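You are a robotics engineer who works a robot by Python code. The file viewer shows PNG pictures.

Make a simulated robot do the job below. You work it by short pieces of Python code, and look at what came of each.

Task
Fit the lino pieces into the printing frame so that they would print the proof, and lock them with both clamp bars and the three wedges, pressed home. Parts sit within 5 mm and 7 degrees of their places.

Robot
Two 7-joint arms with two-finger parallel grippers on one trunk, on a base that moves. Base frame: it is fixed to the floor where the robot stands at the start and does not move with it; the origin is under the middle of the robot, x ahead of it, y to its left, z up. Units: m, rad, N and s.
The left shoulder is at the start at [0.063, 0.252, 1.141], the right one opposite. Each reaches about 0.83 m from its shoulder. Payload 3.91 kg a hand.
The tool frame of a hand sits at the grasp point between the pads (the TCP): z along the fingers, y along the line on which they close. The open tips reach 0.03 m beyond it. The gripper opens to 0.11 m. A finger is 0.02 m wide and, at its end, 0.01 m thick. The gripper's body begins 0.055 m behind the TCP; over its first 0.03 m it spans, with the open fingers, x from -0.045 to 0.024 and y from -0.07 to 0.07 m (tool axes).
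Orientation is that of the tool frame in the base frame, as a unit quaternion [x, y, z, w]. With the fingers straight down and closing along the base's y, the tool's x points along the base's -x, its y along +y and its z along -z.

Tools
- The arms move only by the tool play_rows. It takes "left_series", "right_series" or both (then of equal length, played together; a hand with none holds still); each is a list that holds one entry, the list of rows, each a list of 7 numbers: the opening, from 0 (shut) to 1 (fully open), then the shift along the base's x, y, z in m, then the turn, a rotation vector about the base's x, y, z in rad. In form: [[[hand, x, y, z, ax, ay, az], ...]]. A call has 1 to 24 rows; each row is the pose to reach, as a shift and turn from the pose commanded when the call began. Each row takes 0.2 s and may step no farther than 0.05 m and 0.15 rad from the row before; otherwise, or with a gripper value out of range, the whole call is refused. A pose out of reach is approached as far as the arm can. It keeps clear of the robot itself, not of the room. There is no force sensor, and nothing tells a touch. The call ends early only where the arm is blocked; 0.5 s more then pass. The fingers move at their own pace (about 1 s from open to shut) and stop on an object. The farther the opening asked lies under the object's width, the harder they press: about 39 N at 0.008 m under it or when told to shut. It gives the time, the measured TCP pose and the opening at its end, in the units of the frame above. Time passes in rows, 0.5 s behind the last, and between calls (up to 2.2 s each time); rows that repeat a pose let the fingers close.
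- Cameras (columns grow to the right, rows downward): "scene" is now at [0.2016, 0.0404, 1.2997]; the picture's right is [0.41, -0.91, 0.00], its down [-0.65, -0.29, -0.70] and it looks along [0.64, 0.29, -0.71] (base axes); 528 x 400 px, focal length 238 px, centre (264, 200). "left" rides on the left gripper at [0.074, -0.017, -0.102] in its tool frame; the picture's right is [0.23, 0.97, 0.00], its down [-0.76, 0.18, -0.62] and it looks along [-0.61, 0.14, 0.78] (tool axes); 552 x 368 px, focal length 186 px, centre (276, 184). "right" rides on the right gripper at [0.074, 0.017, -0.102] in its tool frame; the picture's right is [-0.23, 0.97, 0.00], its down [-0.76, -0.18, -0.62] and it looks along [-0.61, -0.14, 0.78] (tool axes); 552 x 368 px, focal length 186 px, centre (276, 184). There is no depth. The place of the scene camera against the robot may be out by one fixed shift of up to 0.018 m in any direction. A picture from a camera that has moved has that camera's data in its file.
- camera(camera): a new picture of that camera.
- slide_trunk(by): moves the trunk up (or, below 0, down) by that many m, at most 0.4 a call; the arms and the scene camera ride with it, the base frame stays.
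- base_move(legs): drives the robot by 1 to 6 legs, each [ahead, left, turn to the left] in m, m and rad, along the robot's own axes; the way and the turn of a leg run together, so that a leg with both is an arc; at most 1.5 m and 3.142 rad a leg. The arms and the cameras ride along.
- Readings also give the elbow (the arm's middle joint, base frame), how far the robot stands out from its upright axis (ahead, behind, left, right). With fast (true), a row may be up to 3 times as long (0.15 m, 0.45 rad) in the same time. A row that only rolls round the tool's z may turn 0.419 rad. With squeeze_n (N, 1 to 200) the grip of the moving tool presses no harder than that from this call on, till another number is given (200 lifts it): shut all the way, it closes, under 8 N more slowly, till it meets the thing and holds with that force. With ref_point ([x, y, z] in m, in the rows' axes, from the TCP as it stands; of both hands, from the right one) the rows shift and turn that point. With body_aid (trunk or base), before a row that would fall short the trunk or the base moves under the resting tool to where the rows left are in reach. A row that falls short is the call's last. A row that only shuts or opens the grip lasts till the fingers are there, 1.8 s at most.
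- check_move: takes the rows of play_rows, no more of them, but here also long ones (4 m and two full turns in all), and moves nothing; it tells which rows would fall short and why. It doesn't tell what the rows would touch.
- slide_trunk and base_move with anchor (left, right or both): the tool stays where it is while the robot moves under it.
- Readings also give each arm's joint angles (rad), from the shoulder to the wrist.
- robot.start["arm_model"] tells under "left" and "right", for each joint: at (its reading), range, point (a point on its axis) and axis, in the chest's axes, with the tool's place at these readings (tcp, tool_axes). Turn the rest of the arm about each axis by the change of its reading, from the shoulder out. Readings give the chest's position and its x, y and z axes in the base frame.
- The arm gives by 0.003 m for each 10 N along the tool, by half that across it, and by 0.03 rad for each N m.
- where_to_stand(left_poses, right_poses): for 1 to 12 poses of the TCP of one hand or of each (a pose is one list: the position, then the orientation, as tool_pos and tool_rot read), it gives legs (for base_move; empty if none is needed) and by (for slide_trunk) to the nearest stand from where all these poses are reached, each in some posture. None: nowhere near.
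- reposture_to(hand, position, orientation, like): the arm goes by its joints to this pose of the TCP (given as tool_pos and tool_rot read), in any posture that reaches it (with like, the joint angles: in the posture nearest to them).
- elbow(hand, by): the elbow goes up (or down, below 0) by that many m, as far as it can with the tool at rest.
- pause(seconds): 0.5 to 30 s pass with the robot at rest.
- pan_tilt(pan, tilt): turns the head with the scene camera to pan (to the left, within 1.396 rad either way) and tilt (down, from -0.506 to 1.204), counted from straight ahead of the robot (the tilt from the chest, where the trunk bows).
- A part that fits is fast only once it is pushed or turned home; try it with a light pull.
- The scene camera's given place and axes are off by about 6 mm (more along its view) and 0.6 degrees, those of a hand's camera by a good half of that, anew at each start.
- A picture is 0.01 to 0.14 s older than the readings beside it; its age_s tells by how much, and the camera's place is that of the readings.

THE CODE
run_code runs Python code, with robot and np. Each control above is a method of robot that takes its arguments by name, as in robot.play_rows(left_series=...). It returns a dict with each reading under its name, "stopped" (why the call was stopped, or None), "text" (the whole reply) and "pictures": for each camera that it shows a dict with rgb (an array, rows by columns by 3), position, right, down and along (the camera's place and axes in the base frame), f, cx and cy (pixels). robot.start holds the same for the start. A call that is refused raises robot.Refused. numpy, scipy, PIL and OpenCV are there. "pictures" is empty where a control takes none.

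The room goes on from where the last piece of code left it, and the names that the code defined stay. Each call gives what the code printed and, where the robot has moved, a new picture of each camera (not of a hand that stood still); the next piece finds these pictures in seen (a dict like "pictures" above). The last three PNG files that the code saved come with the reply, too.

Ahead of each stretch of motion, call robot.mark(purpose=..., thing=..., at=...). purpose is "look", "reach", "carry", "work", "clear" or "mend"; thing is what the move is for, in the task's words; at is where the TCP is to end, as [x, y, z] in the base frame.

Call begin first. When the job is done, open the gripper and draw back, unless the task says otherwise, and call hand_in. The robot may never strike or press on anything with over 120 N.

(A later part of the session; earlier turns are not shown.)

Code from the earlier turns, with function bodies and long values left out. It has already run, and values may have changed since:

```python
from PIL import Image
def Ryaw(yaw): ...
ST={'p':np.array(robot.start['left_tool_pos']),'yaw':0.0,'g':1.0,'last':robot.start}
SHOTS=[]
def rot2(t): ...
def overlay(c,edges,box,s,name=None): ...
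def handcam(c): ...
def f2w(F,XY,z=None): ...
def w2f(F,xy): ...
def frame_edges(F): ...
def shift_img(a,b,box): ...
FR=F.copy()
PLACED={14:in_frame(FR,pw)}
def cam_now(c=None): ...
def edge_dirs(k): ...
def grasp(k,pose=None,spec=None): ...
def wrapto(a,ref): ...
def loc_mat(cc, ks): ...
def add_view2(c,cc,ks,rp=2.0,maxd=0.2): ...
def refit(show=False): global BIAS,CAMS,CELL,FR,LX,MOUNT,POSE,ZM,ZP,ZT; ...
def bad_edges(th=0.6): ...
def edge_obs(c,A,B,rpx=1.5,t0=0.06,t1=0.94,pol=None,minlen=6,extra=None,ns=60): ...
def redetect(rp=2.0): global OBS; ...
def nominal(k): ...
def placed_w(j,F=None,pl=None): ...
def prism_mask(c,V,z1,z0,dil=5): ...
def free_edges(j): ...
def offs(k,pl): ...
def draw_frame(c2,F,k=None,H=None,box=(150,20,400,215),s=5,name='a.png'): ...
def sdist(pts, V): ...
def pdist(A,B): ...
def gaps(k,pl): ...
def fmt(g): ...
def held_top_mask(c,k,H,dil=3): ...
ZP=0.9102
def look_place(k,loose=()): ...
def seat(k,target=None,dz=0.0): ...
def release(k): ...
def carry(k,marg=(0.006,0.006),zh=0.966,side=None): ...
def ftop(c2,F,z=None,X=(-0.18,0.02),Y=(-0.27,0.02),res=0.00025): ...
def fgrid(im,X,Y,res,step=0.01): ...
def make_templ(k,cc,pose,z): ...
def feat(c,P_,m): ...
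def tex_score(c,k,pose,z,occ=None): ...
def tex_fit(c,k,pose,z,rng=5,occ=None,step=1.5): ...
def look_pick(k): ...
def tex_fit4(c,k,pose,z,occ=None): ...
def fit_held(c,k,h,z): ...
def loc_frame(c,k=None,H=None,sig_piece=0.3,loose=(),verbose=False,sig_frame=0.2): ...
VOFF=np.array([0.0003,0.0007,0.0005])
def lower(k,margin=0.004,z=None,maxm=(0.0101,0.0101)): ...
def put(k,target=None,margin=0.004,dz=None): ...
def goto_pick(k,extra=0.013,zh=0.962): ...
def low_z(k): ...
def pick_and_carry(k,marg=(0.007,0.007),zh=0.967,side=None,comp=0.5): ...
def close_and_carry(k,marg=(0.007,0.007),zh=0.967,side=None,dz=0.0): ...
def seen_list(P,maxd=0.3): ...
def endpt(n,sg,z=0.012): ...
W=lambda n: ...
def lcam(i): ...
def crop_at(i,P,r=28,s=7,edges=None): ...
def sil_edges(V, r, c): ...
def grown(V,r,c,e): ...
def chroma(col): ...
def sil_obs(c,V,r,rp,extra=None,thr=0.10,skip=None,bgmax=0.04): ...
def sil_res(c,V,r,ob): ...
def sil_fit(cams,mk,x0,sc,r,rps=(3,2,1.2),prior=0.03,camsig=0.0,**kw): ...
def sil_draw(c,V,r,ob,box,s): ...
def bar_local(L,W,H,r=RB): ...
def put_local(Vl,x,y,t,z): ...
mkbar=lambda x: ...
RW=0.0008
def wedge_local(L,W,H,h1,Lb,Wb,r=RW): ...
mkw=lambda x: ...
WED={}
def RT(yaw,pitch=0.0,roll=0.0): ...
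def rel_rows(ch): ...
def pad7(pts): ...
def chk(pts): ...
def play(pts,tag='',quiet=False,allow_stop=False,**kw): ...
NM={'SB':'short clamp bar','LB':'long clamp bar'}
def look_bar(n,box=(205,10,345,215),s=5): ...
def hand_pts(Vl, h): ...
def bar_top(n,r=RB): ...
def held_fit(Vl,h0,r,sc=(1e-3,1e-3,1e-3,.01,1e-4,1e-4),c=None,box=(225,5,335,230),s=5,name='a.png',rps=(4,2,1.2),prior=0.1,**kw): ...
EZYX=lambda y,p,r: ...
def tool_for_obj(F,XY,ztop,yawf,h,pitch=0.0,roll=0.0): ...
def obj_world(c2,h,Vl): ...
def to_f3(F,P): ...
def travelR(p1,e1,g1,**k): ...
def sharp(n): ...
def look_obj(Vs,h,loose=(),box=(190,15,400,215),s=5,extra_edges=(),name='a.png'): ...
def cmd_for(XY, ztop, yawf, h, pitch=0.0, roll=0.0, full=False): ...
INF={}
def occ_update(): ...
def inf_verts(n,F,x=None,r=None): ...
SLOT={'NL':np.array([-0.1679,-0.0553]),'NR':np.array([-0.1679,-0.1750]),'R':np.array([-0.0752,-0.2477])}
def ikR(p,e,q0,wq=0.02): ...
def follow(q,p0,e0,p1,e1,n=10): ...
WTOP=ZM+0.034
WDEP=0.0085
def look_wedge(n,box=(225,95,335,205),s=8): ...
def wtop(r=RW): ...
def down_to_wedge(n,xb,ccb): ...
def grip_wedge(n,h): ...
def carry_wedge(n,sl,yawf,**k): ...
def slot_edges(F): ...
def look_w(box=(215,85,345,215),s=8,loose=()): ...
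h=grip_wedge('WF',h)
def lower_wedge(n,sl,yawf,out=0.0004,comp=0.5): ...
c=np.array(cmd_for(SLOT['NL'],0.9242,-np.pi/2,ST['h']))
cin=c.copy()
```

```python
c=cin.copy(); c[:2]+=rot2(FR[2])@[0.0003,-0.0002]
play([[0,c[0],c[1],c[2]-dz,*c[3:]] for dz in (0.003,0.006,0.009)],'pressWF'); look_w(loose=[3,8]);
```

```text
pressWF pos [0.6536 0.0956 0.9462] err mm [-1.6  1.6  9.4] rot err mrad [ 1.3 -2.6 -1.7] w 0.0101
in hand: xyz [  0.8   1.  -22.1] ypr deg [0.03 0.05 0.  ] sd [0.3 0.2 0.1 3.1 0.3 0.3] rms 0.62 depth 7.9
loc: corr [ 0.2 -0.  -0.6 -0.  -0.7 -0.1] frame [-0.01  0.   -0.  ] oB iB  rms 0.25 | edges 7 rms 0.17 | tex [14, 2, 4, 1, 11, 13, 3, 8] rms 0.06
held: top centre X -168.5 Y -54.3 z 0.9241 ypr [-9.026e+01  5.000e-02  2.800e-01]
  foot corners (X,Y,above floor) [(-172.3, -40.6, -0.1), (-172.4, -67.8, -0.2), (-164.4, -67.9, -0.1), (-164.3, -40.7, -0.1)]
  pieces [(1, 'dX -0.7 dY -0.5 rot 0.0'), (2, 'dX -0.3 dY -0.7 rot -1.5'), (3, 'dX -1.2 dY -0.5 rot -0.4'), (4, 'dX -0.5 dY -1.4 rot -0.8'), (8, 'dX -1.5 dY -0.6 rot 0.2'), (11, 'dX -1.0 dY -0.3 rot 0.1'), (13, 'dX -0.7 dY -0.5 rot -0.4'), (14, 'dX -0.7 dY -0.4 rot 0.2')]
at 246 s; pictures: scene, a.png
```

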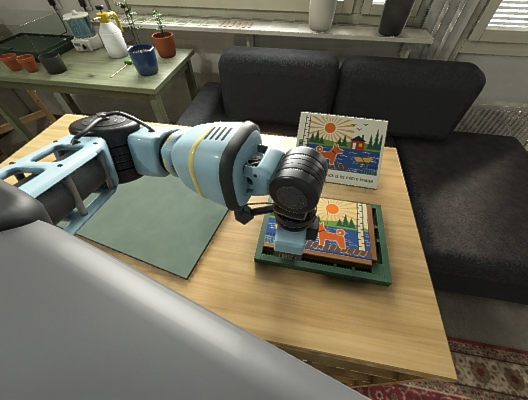

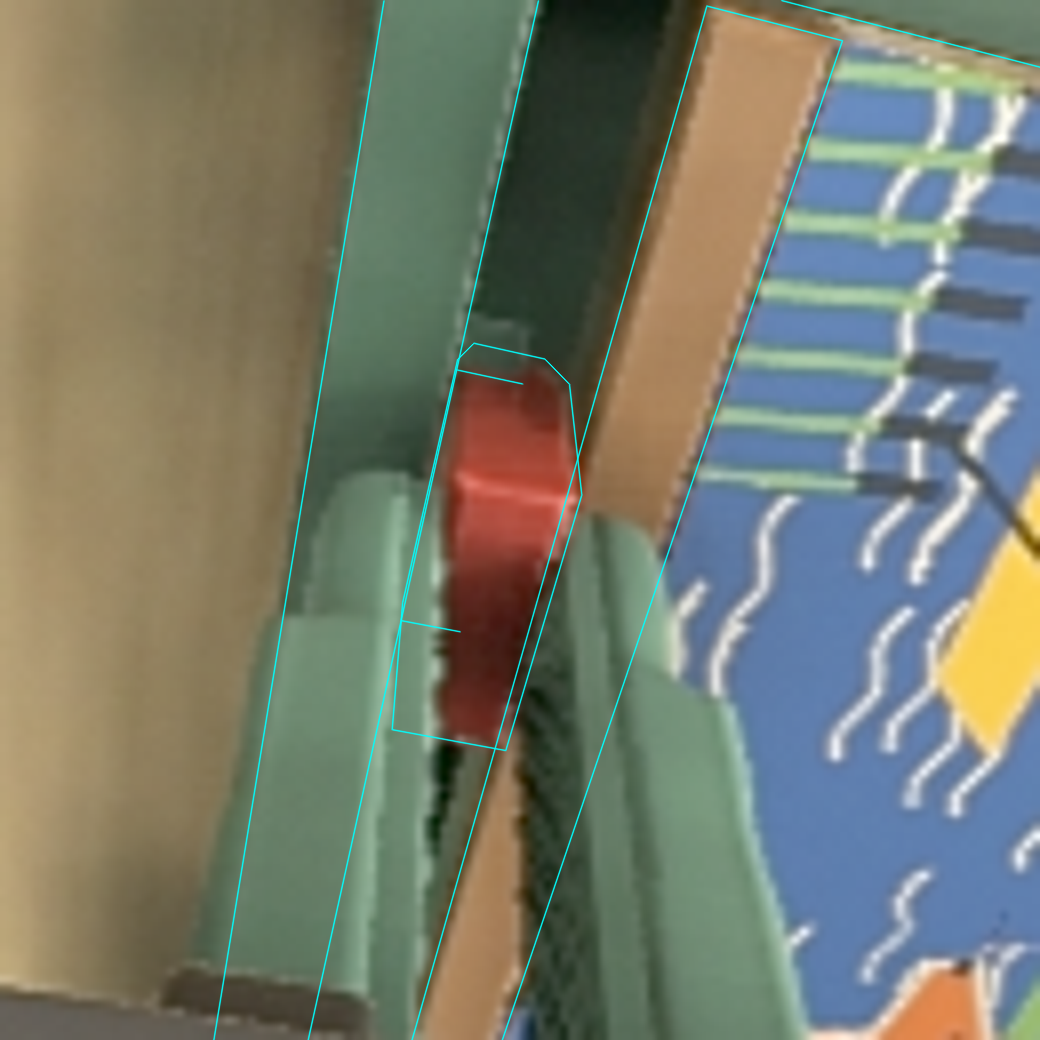

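```python
def pull_test(n,c,up_=0.004):
    play([[0,c[0],c[1],c[2]-0.004,*c[3:]],[0,c[0],c[1],c[2]-0.0005,*c[3:]]],'ease'+n,quiet=True,squeeze_n=2)
    play([[0,c[0],c[1],c[2]+up_*0.5,*c[3:]],[0,c[0],c[1],c[2]+up_,*c[3:]]],'pull'+n)
pull_test('WF',c); look_w(loose=[3,8])
Image.fromarray(np.hstack([overlay(handcam(SHOTS[i]),[],(250,110,310,190),8) for i in (-3,-1)])).save('b.png')
```

```text
pullWF pos [0.654  0.0941 0.9495] err mm [-1.2  0.1 -0.3] rot err mrad [-1.   4.3 -4.5] w 0.0116
in hand: xyz [ -1.1   0.7 -22.1] ypr deg [0.03 0.05 0.  ] sd [0.4 0.2 0.1 3.1 0.3 0.3] rms 0.53 depth 7.9
loc: corr [ 0.8  0.3 -0.7  0.2 -0.7  0.5] frame [-0.04 -0.02 -0.04] oB oL iB  rms 0.51 | edges 6 rms 0.14 | tex [14, 2, 4, 1, 11, 13, 3, 8] rms 0.06
held: top centre X -168.3 Y -55.9 z 0.9273 ypr [-9.03e+01 -2.00e-02 -1.30e-01]
  foot corners (X,Y,above floor) [(-172.3, -42.2, 3.1), (-172.4, -69.4, 3.1), (-164.4, -69.5, 3.1), (-164.3, -42.3, 3.1)]
  pieces [(1, 'dX -0.6 dY -0.7 rot 0.0'), (2, 'dX -0.3 dY -0.7 rot -1.4'), (3, 'dX -1.0 dY -0.8 rot -0.5'), (4, 'dX -0.5 dY -1.5 rot -0.8'), (8, 'dX -1.3 dY -0.9 rot 0.1'), (11, 'dX -1.0 dY -0.4 rot 0.1'), (13, 'dX -0.6 dY -0.5 rot -0.4'), (14, 'dX -0.8 dY -0.5 rot 0.0')]
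at 248 s; pictures: scene, left, a.png, b.png
```

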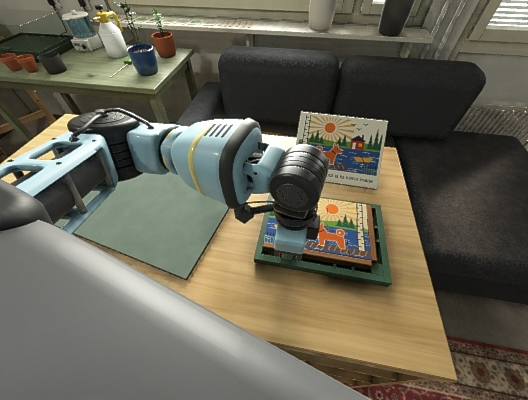

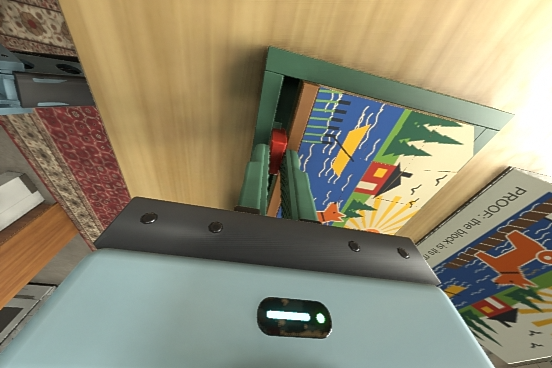

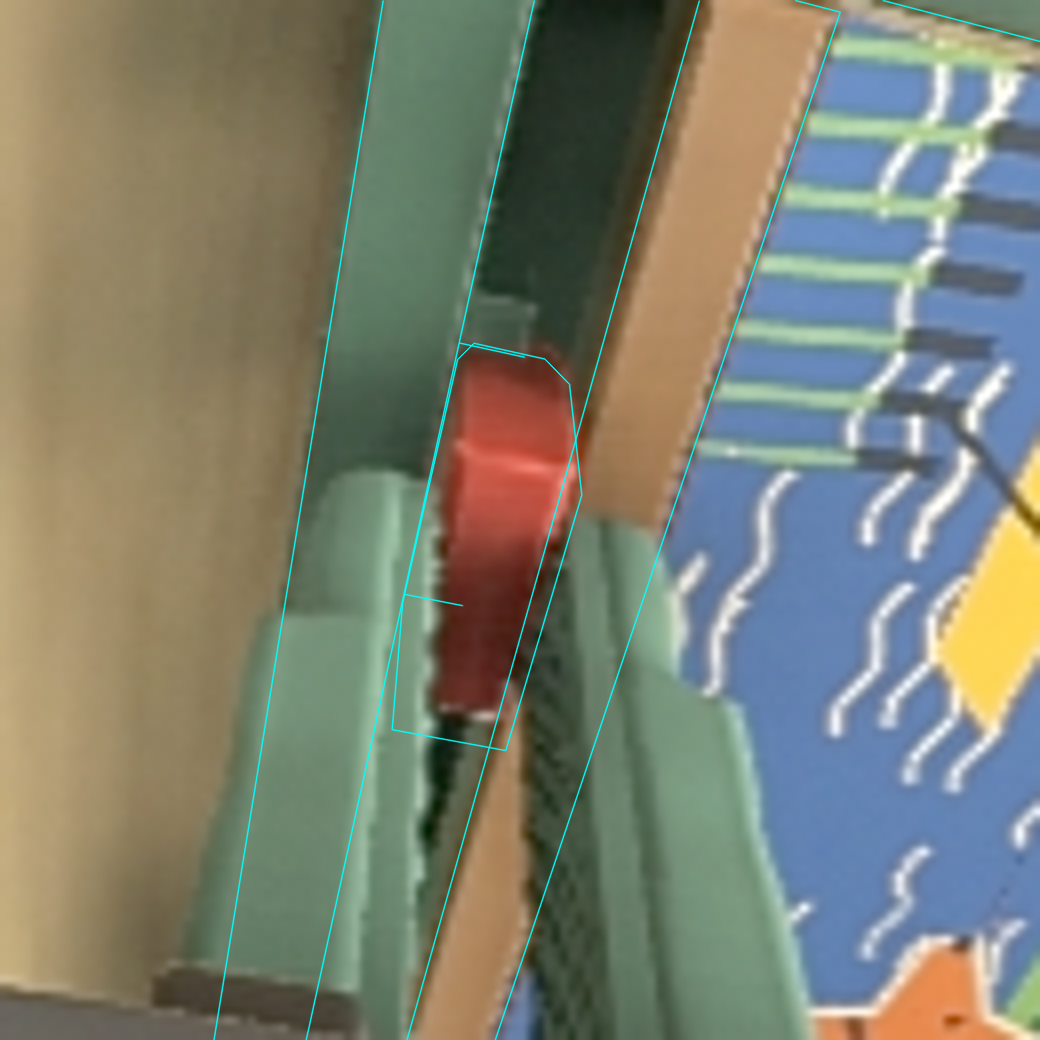

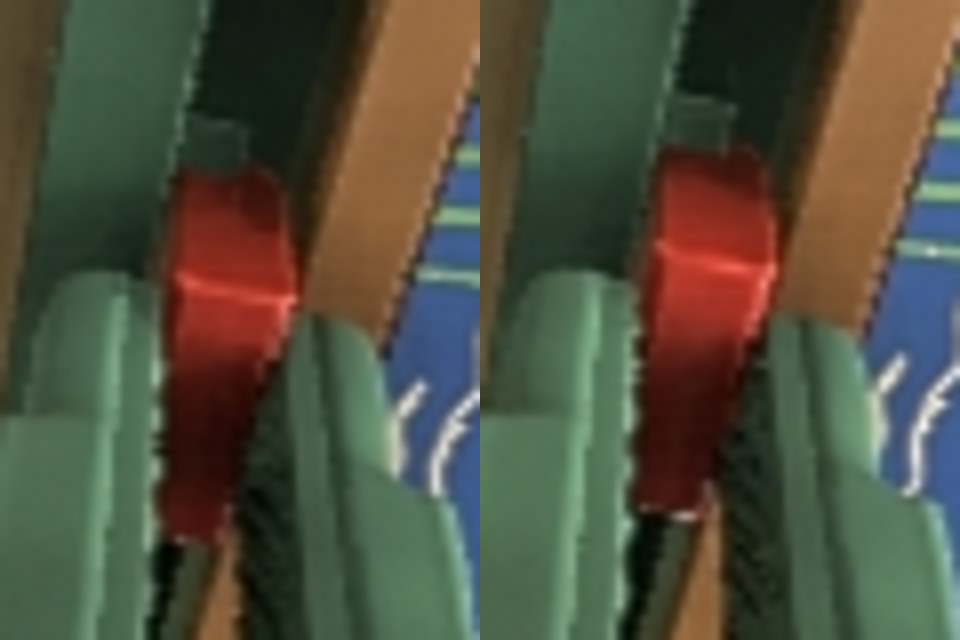

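```python
robot.mark(purpose="clear",thing=NM['WF'],at=(ST['p']+[0,0,0.03]).tolist())
play([[0.022/0.11,*ST['p'],ST['yaw'],ST['pitch'],ST['roll']]],'relWF',quiet=True,squeeze_n=35)
INF['WF']=np.array([-0.1682,-0.0550,-np.pi/2,0]); occ_update()
c2,F,PL,seenj=loc_frame(SHOTS[-1]); PLACED.update(PL)
def fit_in_frame(n,c2,F,box=(225,95,335,205),s=8,name='b.png'):
    # only the head (above the bars) is fitted
    def mk(x):
        Vl=bar_local(0.030,0.0117,0.013,RW)+[0,0,0.021]; V=put_local(Vl,x[0],x[1],x[2],ZP-0.02+x[3]); return np.c_[f2w(F,V[:,:2]),V[:,2]]
    x,sd,obs,cs,rms=sil_fit([c2],mk,INF[n],[3e-4,3e-4,.003,1e-3],RW,rps=(3,2,1.2),prior=0.2,thr=0.2,bgmax=0.25,skip=lambda e:max(e)<4)
    print(n,np.round(x[:2]*1000,1),'yaw %.1f'%np.degrees(x[2]),'dz %.1f'%(x[3]*1000),'sd',np.round(sd*1000,1),'rms %.2f'%rms)
    V=mk(INF[n]); im=sil_draw(c2,V,RW,obs[0],box,s); Image.fromarray(im).save(name); return x
fit_in_frame('WF',c2,F)
b=WED['WL']
robot.mark(purpose="reach",thing=NM['WL'],at=[float(b[0]),float(b[1]),float(WTOP+0.03-WDEP)])
play(travelR([b[0],b[1],0.976],[b[2],0,0],0.030/0.11),'hoverWL')
xb,ccb=look_wedge('WL')
```

```text
loc: corr [-0.1 -1.3 -0.8  0.1 -0.6  0.2] frame [ 0.    0.05 -0.04] oB oL iB  rms 0.52 | edges 6 rms 0.14 | tex [14, 2, 4, 1, 11, 13, 3, 8] rms 0.06
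WF [-168.   -54.9] yaw -90.1 dz 0.2 sd [0.2 0.4 5.5 0.7] rms 0.46
hoverWL pos [0.6246 0.7132 0.978 ] err mm [ 0.6 -0.1  2. ] rot err mrad [-4.  -2.  -4.1] w 0.0298
WL moved [-1.   0.4] 1.87 dz -0.0 sd [ 0.22  0.12 10.29  0.11] rms 0.48
at 253 s; pictures: scene, left, b.png, a.png
```

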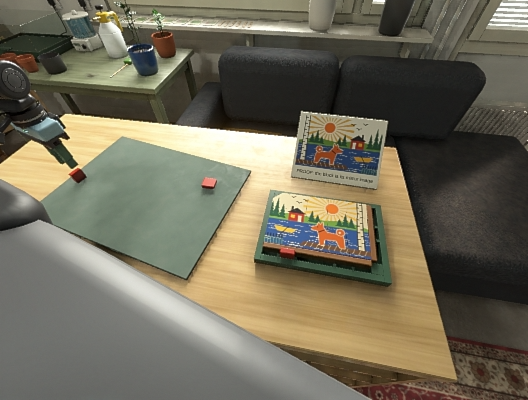

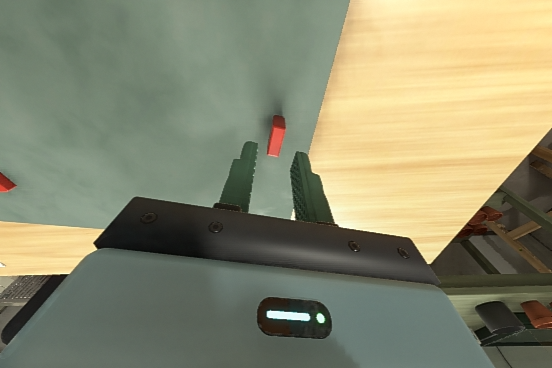

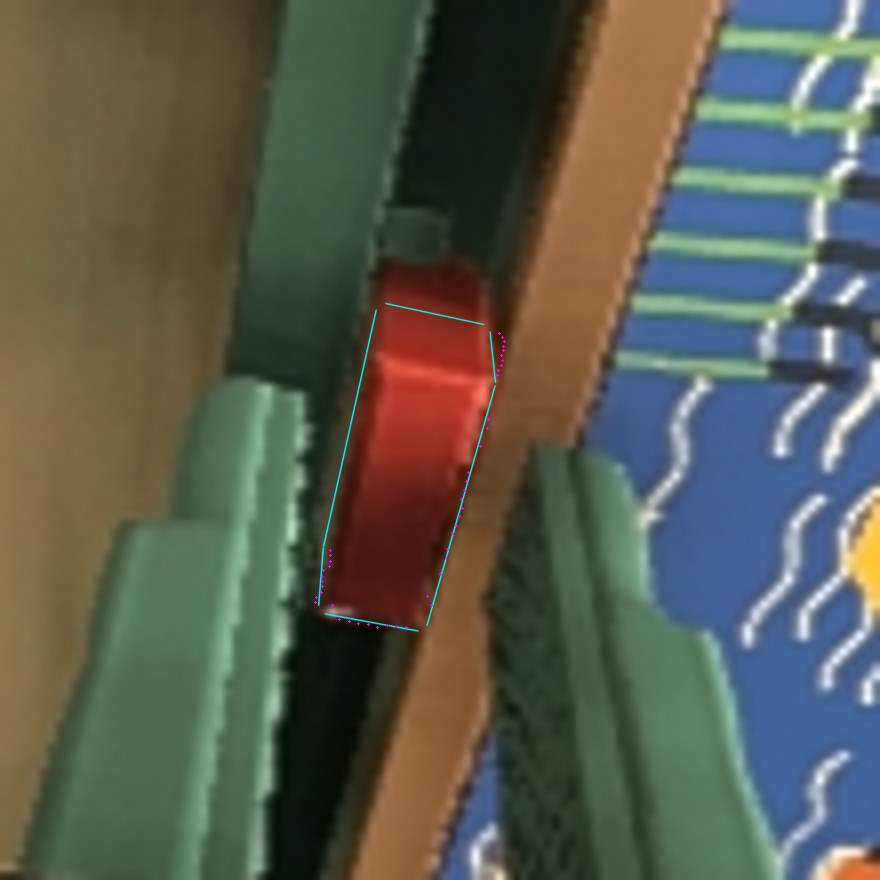

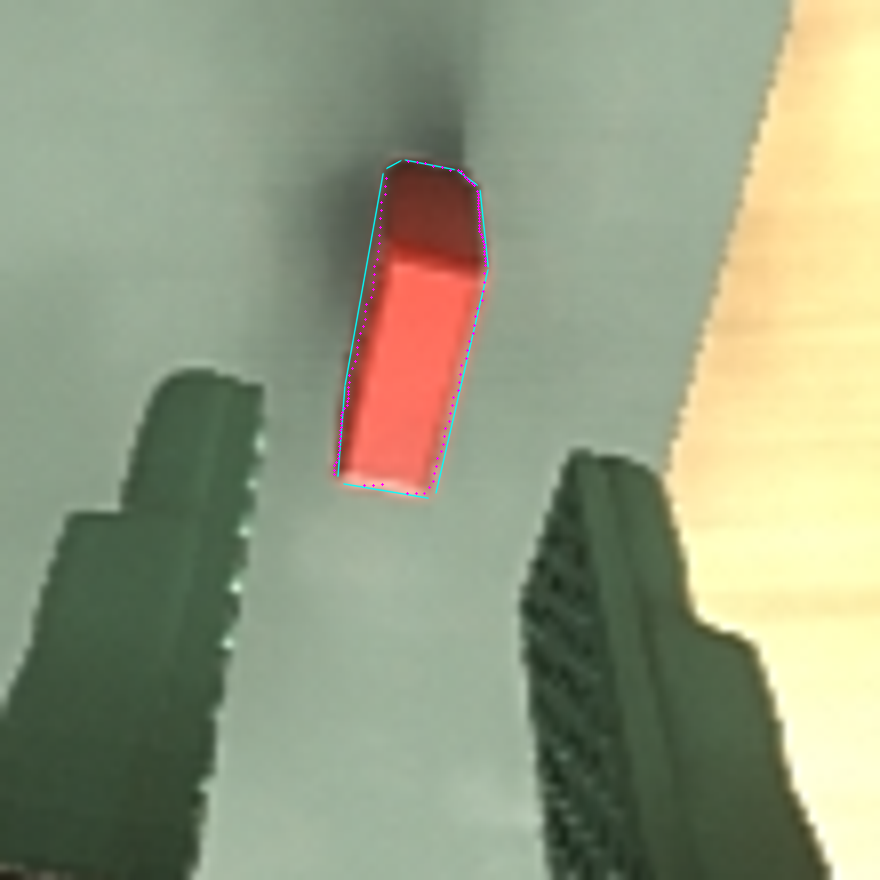

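```python
h=down_to_wedge('WL',xb,ccb)
assert abs(h[1])<0.003 and abs(h[0])<0.004
h=grip_wedge('WL',h); carry_wedge('WL','R',0.0); h2=look_w();
```

```text
atWL pos [0.6223 0.7136 0.9456] err mm [-0.5 -0.1  1.2] rot err mrad [-6.  -2.   0.1] w 0.0298
in hand: xyz [  0.9   0.9 -22.4] ypr deg [1.84 0.   0.  ] sd [ 0.4  0.1  0.7 10.   0.3  0.3] rms 0.60 depth 7.6
closedWL pos [0.6224 0.713  0.9443] err mm [-0.4 -1.4 -0.1] rot err mrad [-6.  -2.   0.1] w 0.0106
in hand: xyz [  0.   -0.2 -21.3] ypr deg [0.04 0.11 0.  ] sd [0.2 0.2 0.1 3.2 0.3 0.3] rms 0.58 depth 8.7
overWL pos [ 0.7941 -0.0653  0.979 ] err mm [0.3 0.8 0.7] rot err mrad [ 2.3 -3.8 -7. ] w 0.0106
in hand: xyz [ -0.5  -1.4 -21.3] ypr deg [0.03 0.11 0.  ] sd [0.3 0.3 0.1 3.  0.3 0.3] rms 0.58 depth 8.7
loc: corr [ 0.2 -0.3 -0.4  0.4 -0.9 -0.6] frame [-0.01  0.01  0.02] oT oR oB iR iB  rms 0.28 | edges 6 rms 0.19 | tex [14, 2, 4, 6, 1, 11, 13, 10, 5, 3, 8, 9, 7, 15] rms 0.05
held: top centre X -75.0 Y -247.6 z 0.9579 ypr [-0.43 -0.36  0.05]
  foot corners (X,Y,above floor) [(-88.4, -251.4, 33.6), (-61.2, -251.6, 33.8), (-61.2, -243.6, 33.8), (-88.4, -243.4, 33.6)]
  pieces [(1, 'dX -0.7 dY -0.8 rot 0.2'), (2, 'dX -0.3 dY -0.8 rot -1.4'), (3, 'dX -0.9 dY -0.7 rot -0.4'), (4, 'dX -0.6 dY -1.4 rot -0.8'), (5, 'dX -0.5 dY -0.9 rot -0.2'), (6, 'dX -0.1 dY -1.9 rot 0.2'), (7, 'dX -0.7 dY -0.5 rot 0.1'), (8, 'dX -1.2 dY -0.8 rot 0.0'), (9, 'dX -0.7 dY -0.4 rot -0.4'), (10, 'dX 0.1 dY -0.8 rot -0.3'), (11, 'dX -1.0 dY -0.3 rot 0.0'), (13, 'dX -0.6 dY -0.5 rot -0.5'), (14, 'dX -1.3 dY -0.6 rot 0.0'), (15, 'dX -0.6 dY -1.7 rot 0.0')]
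at 261 s; pictures: scene, left, c.png, a.png
```

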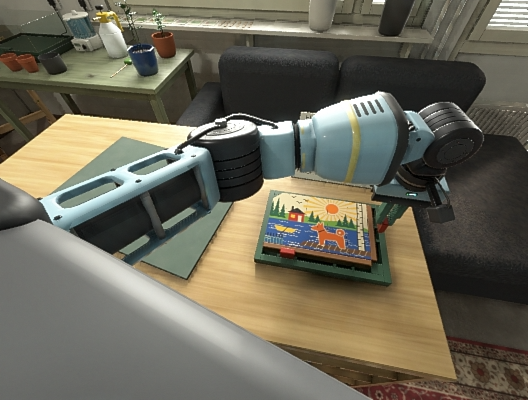

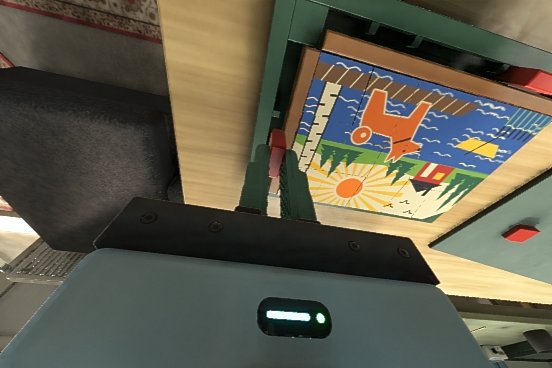

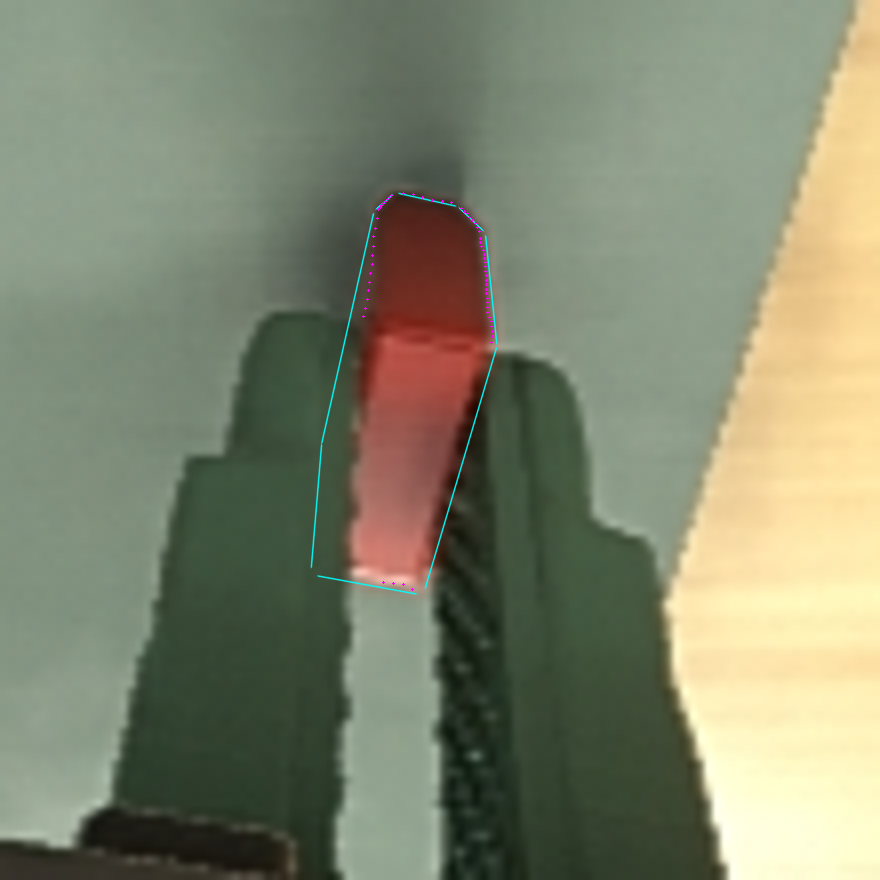

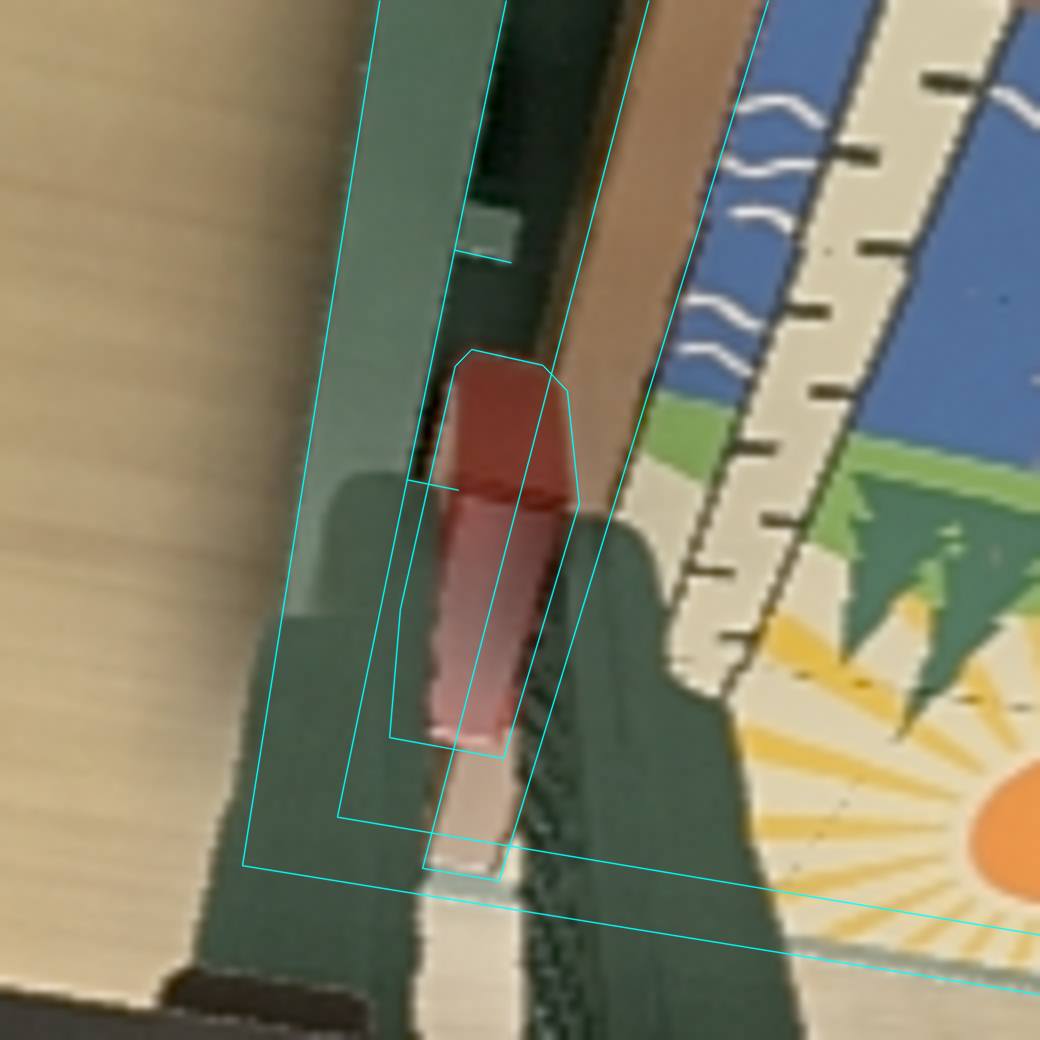

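```python
ST['h'][:2]=[-0.0002,0.0]
lower_wedge('WL','R',0.0,comp=0.6); look_w();
```

```text
lowWL pos [ 0.7939 -0.0678  0.9571] err mm [-0.2 -0.9  0.2] rot err mrad [ 2.  -1.8 -1.4] w 0.0106
in hand: xyz [ -0.2   0.9 -21.3] ypr deg [0.05 0.11 0.  ] sd [0.2 0.3 0.1 3.  0.3 0.3] rms 0.63 depth 8.7
loc: corr [ 0.4  0.6 -0.2  0.4 -0.8 -1. ] frame [-0.02 -0.03  0.03] oR oB iR iB  rms 0.33 | edges 7 rms 0.19 | tex [14, 2, 4, 6, 1, 11, 13, 10, 5, 3, 8, 9, 7, 15] rms 0.05
held: top centre X -75.5 Y -247.5 z 0.9363 ypr [ 0.07 -0.24  0.1 ]
  foot corners (X,Y,above floor) [(-89.0, -251.4, 12.0), (-61.8, -251.4, 12.1), (-61.8, -243.4, 12.1), (-89.0, -243.4, 12.0)]
  pieces [(1, 'dX -0.7 dY -0.8 rot 0.3'), (2, 'dX -0.4 dY -0.9 rot -1.4'), (3, 'dX -0.9 dY -0.6 rot -0.3'), (4, 'dX -0.7 dY -1.4 rot -0.9'), (5, 'dX -0.6 dY -1.0 rot -0.2'), (6, 'dX -0.1 dY -1.9 rot 0.2'), (7, 'dX -0.7 dY -0.4 rot 0.2'), (8, 'dX -1.2 dY -0.6 rot -0.1'), (9, 'dX -0.8 dY -0.4 rot -0.4'), (10, 'dX 0.0 dY -0.8 rot -0.3'), (11, 'dX -1.0 dY -0.3 rot 0.0'), (13, 'dX -0.6 dY -0.4 rot -0.5'), (14, 'dX -1.4 dY -0.6 rot 0.1'), (15, 'dX -0.7 dY -1.7 rot -0.0')]
at 262 s; pictures: scene, left, a.png
```

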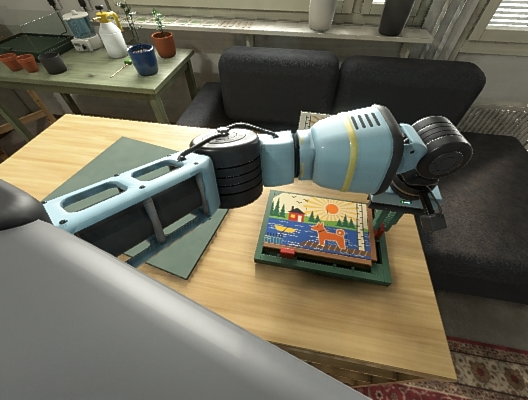

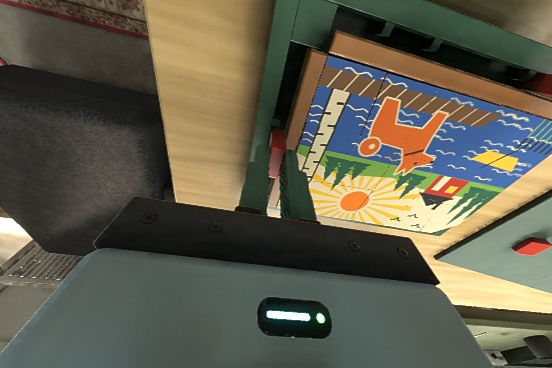

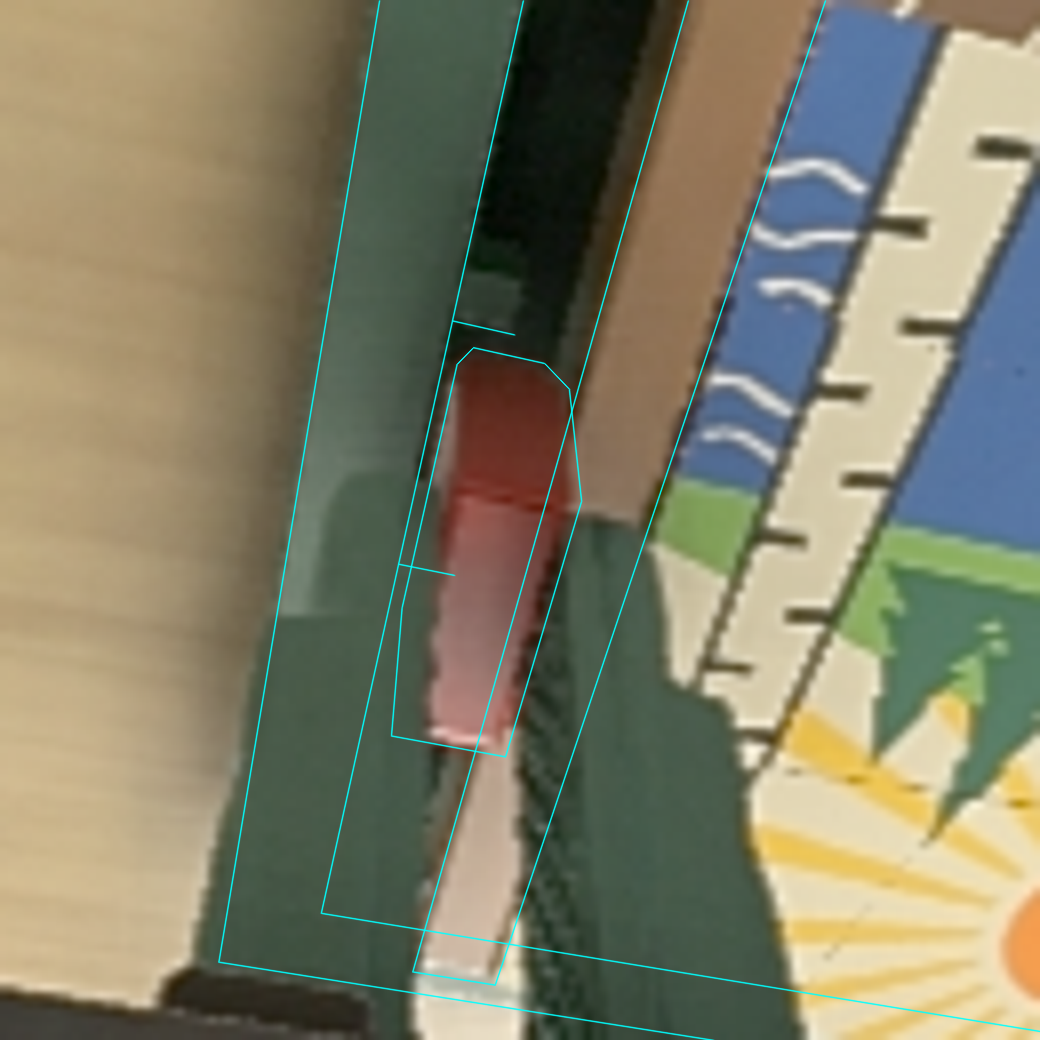

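```python
c=np.array(cmd_for([-0.0752,-0.2479],0.9242,0.0,ST['h']))
robot.mark(purpose="work",thing=NM['WL'],at=c[:3].tolist())
play([[0,c[0],c[1],c[2]+dz,*c[3:]] for dz in (0.008,0.004,0.0)],'inWL')
assert SHOTS[-1]['tp'][2]-c[2]<0.003
play([[0,c[0],c[1],c[2]-dz,*c[3:]] for dz in (0.003,0.006,0.009)],'pressWL'); look_w(loose=[15,5,12]);
```

```text
inWL pos [ 0.7945 -0.0675  0.9465] err mm [-0.1 -0.3  1.6] rot err mrad [-2.5  1.6 -0.1] w 0.0106
pressWL pos [ 0.7944 -0.0679  0.9458] err mm [-0.2 -0.7  9.9] rot err mrad [-2.2 -0.4 -2.1] w 0.0106
in hand: xyz [  1.7   1.1 -21.3] ypr deg [0.06 0.11 0.  ] sd [0.4 0.2 0.1 3.1 0.3 0.3] rms 0.69 depth 8.7
loc: corr [ 0.   0.4 -1.5  1.7 -0.3 -0.9] frame [-0.   -0.02  0.05] oR oB iR iB  rms 0.45 | edges 5 rms 0.21 | tex [14, 2, 4, 6, 1, 11, 13, 10, 5, 3, 8, 9, 7, 15] rms 0.04
held: top centre X -75.9 Y -248.2 z 0.9239 ypr [ 0.06 -0.1  -0.08]
  foot corners (X,Y,above floor) [(-89.4, -252.2, -0.3), (-62.2, -252.2, -0.3), (-62.2, -244.2, -0.3), (-89.4, -244.2, -0.3)]
  pieces [(1, 'dX -0.7 dY -0.8 rot 0.3'), (2, 'dX -0.4 dY -0.9 rot -1.4'), (3, 'dX -0.9 dY -0.6 rot -0.3'), (4, 'dX -0.7 dY -1.4 rot -0.9'), (5, 'dX -0.5 dY -0.9 rot -0.4'), (6, 'dX -0.2 dY -1.9 rot 0.2'), (7, 'dX -0.7 dY -0.4 rot 0.2'), (8, 'dX -1.1 dY -0.6 rot -0.1'), (9, 'dX -0.7 dY -0.4 rot -0.4'), (10, 'dX 0.1 dY -0.7 rot -0.3'), (11, 'dX -1.0 dY -0.2 rot 0.1'), (13, 'dX -0.6 dY -0.4 rot -0.4'), (14, 'dX -1.5 dY -0.7 rot 0.1'), (15, 'dX -0.6 dY -1.6 rot 0.1')]
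at 264 s; pictures: scene, left, a.png
```

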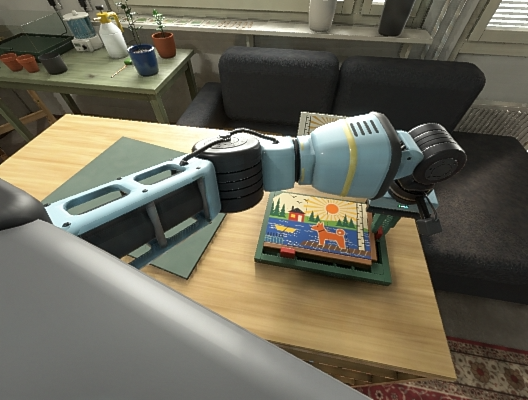

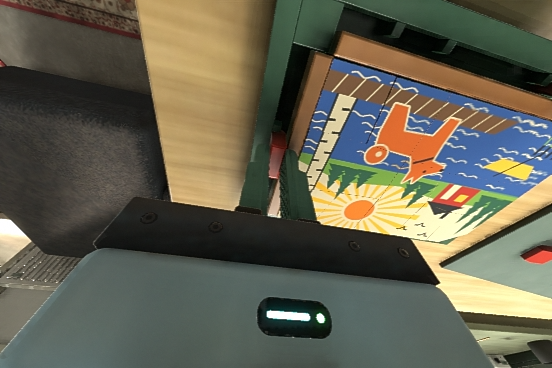

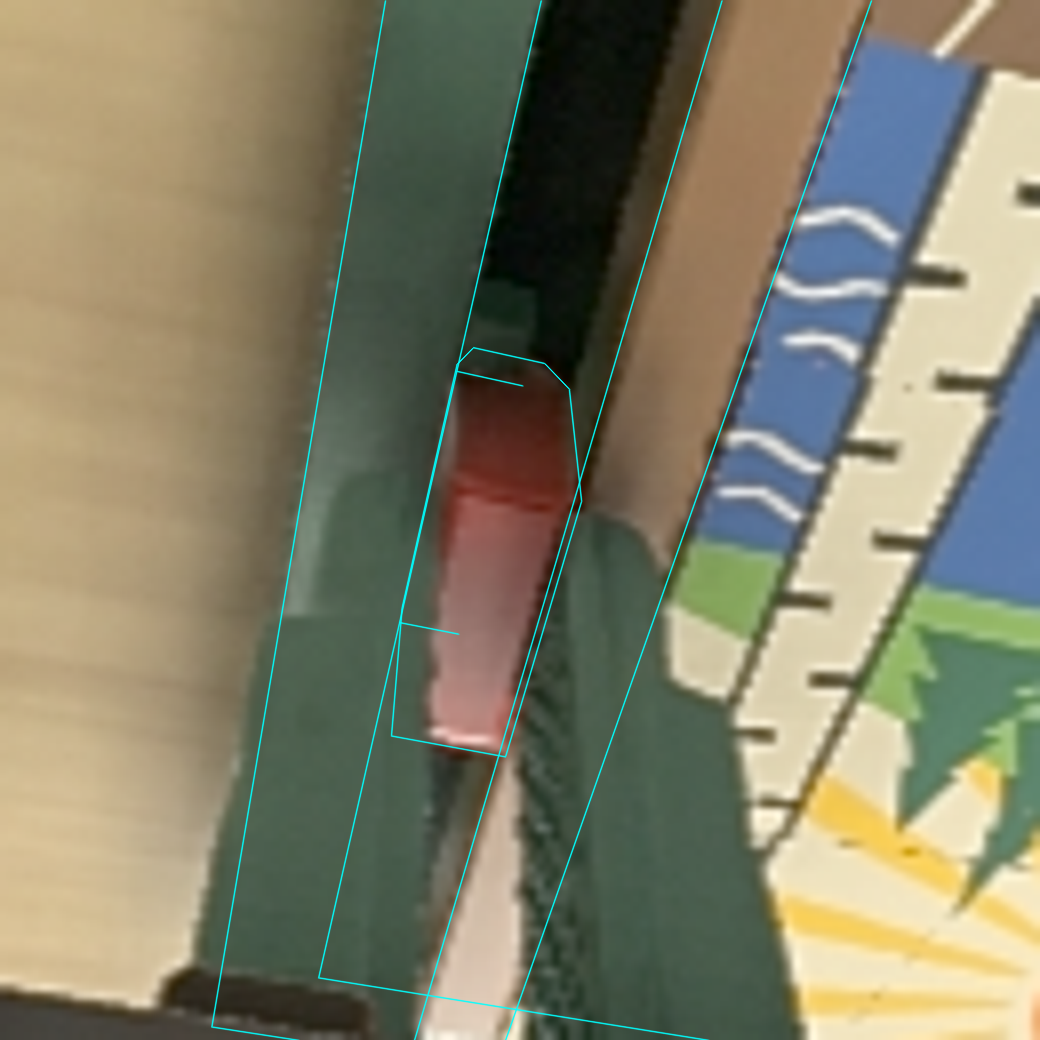

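```python
def pull_test(n,c,up_=0.005,sq=3):
    play([[0,c[0],c[1],c[2]-0.004,*c[3:]],[0,c[0],c[1],c[2]+0.0005,*c[3:]]],'ease'+n)
    play([[0,c[0],c[1],c[2]+up_*s_,*c[3:]] for s_ in (0.25,0.6,1.0)],'pull'+n,squeeze_n=sq)
pull_test('WL',c); look_w(loose=[15,5,12])
Image.fromarray(np.hstack([overlay(handcam(SHOTS[i]),[],(250,110,310,190),6) for i in (-3,-2,-1)])).save('b.png')
```

```text
easeWL pos [ 0.7945 -0.068   0.9458] err mm [-0.1 -0.8  0.4] rot err mrad [-2.5  1.6 -2.1] w 0.0106
pullWL pos [ 0.7948 -0.0678  0.9461] err mm [ 0.2 -0.6 -3.8] rot err mrad [-2.5  1.6 -2.4] w 0.0115
in hand: xyz [  1.7   0.8 -21.3] ypr deg [0.06 0.11 0.  ] sd [0.3 0.2 0.1 3.1 0.3 0.3] rms 0.66 depth 8.7
loc: corr [-0.8  0.1 -1.3  0.5  1.   0.3] frame [ 0.03 -0.01  0.03] oB iR iB  rms 0.45 | edges 5 rms 0.19 | tex [14, 2, 4, 6, 1, 11, 13, 10, 5, 3, 8, 9, 7, 15] rms 0.05
held: top centre X -75.6 Y -248.3 z 0.9244 ypr [ 0.07  0.19 -0.02]
  foot corners (X,Y,above floor) [(-89.3, -252.3, 0.2), (-62.1, -252.3, 0.2), (-62.1, -244.3, 0.1), (-89.3, -244.3, 0.2)]
  pieces [(1, 'dX -0.7 dY -0.7 rot 0.3'), (2, 'dX -0.4 dY -0.8 rot -1.4'), (3, 'dX -1.0 dY -0.6 rot -0.3'), (4, 'dX -0.6 dY -1.4 rot -0.9'), (5, 'dX -0.4 dY -1.0 rot -0.1'), (6, 'dX -0.1 dY -1.8 rot 0.1'), (7, 'dX -0.7 dY -0.5 rot 0.2'), (8, 'dX -1.1 dY -0.6 rot -0.0'), (9, 'dX -0.7 dY -0.4 rot -0.4'), (10, 'dX 0.1 dY -0.8 rot -0.3'), (11, 'dX -1.0 dY -0.2 rot 0.1'), (13, 'dX -0.6 dY -0.4 rot -0.4'), (14, 'dX -1.5 dY -0.6 rot 0.2'), (15, 'dX -0.6 dY -1.7 rot 0.1')]
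at 265 s; pictures: scene, a.png, b.png
```

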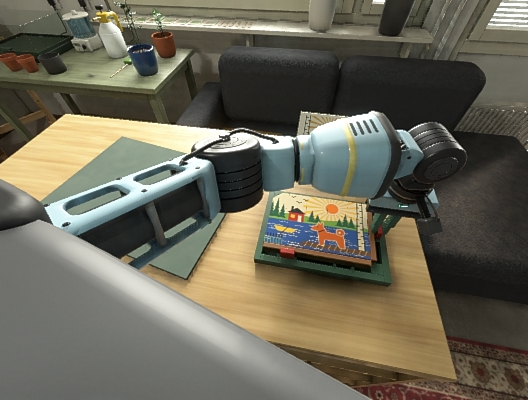

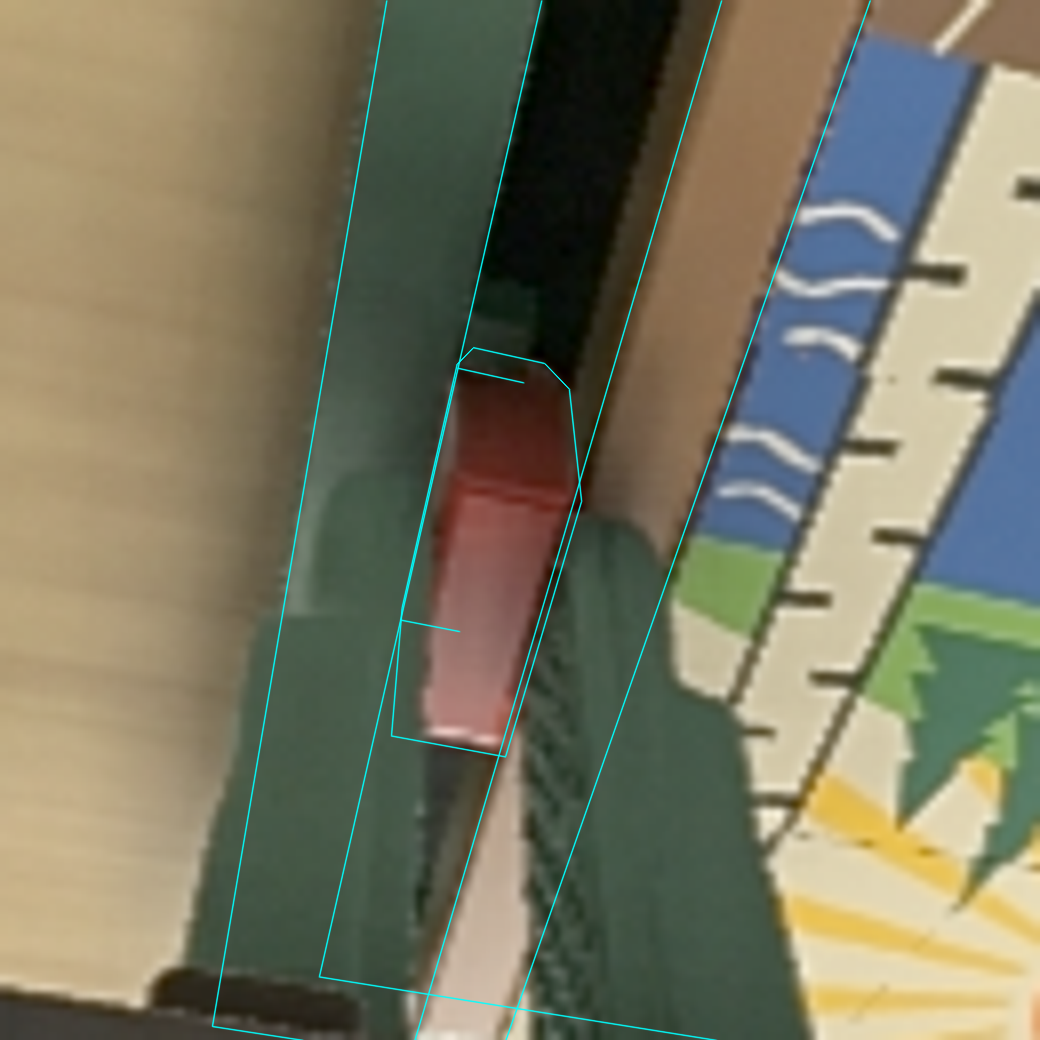

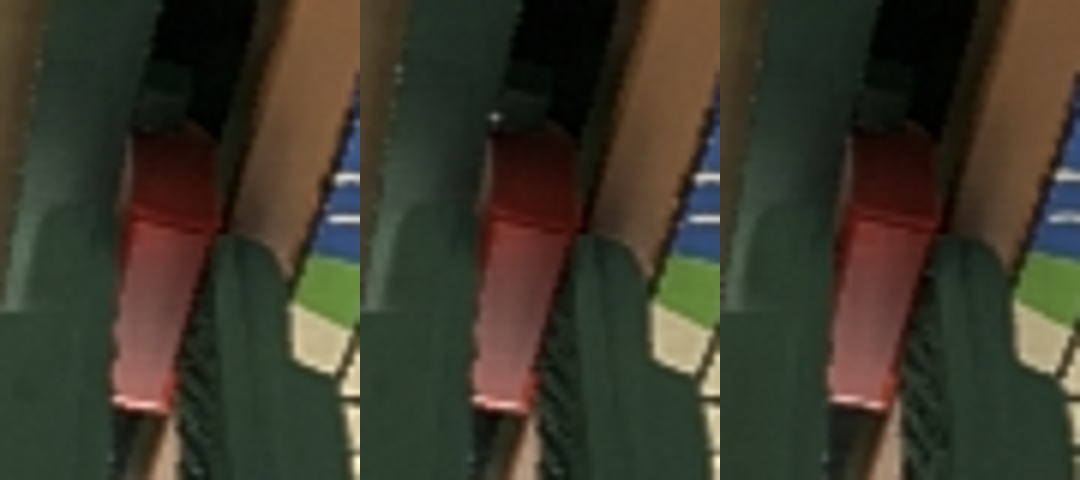

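```python
for s in SHOTS:
    if s['tag'][-2:] in ('WF','WL') and 'cp' in s: print(s['tag'],'z read %.4f cam-z %.4f cmd %.4f err %.1f w %.4f'%(s['tp'][2],cam_now(s)['TP'][2],s['cp'][2],(cam_now(s)['TP'][2]-s['cp'][2])*1000,s['w']))
pc=robot.camera(camera='left')['pictures']['left']; print(pc['position'],SHOTS[-1]['position'])
ix={s['tag']:i for i,s in enumerate(SHOTS)}
a=np.hstack([overlay(handcam(SHOTS[ix[t]]),[],(245,110,315,190),5) for t in ('pressWF','easeWF','pullWF')])
b_=np.hstack([overlay(handcam(SHOTS[ix[t]]),[],(245,110,315,190),5) for t in ('pressWL','pullWL')]+[overlay(pc,[],(245,110,315,190),5)])
Image.fromarray(np.vstack([a,b_])).save('a.png')
```

```text
hoverWF z read 0.9767 cam-z 0.9768 cmd 0.9760 err 0.8 w 0.0292
atWF z read 0.9448 cam-z 0.9446 cmd 0.9444 err 0.2 w 0.0292
closedWF z read 0.9457 cam-z 0.9450 cmd 0.9444 err 0.6 w 0.0102
overWF z read 0.9800 cam-z 0.9797 cmd 0.9791 err 0.6 w 0.0101
lowWF z read 0.9581 cam-z 0.9584 cmd 0.9577 err 0.7 w 0.0101
inWF z read 0.9472 cam-z 0.9472 cmd 0.9458 err 1.4 w 0.0101
pressWF z read 0.9462 cam-z 0.9462 cmd 0.9368 err 9.4 w 0.0101
easeWF z read 0.9432 cam-z 0.9436 cmd 0.9453 err -1.7 w 0.0115
pullWF z read 0.9495 cam-z 0.9496 cmd 0.9498 err -0.2 w 0.0116
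relWF z read 0.9520 cam-z 0.9516 cmd 0.9498 err 1.8 w 0.0215
hoverWL z read 0.9780 cam-z 0.9777 cmd 0.9760 err 1.7 w 0.0298
atWL z read 0.9456 cam-z 0.9450 cmd 0.9444 err 0.6 w 0.0298
closedWL z read 0.9443 cam-z 0.9441 cmd 0.9444 err -0.2 w 0.0106
overWL z read 0.9790 cam-z 0.9791 cmd 0.9783 err 0.8 w 0.0106
lowWL z read 0.9571 cam-z 0.9572 cmd 0.9569 err 0.3 w 0.0106
inWL z read 0.9465 cam-z 0.9466 cmd 0.9449 err 1.7 w 0.0106
pressWL z read 0.9458 cam-z 0.9462 cmd 0.9359 err 10.3 w 0.0106
easeWL z read 0.9458 cam-z 0.9453 cmd 0.9454 err -0.1 w 0.0106
pullWL z read 0.9461 cam-z 0.9465 cmd 0.9499 err -3.4 w 0.0115
[ 0.7279 -0.1039  1.0481] [ 0.7279 -0.1039  1.0481]
at 265 s; pictures: a.png
```

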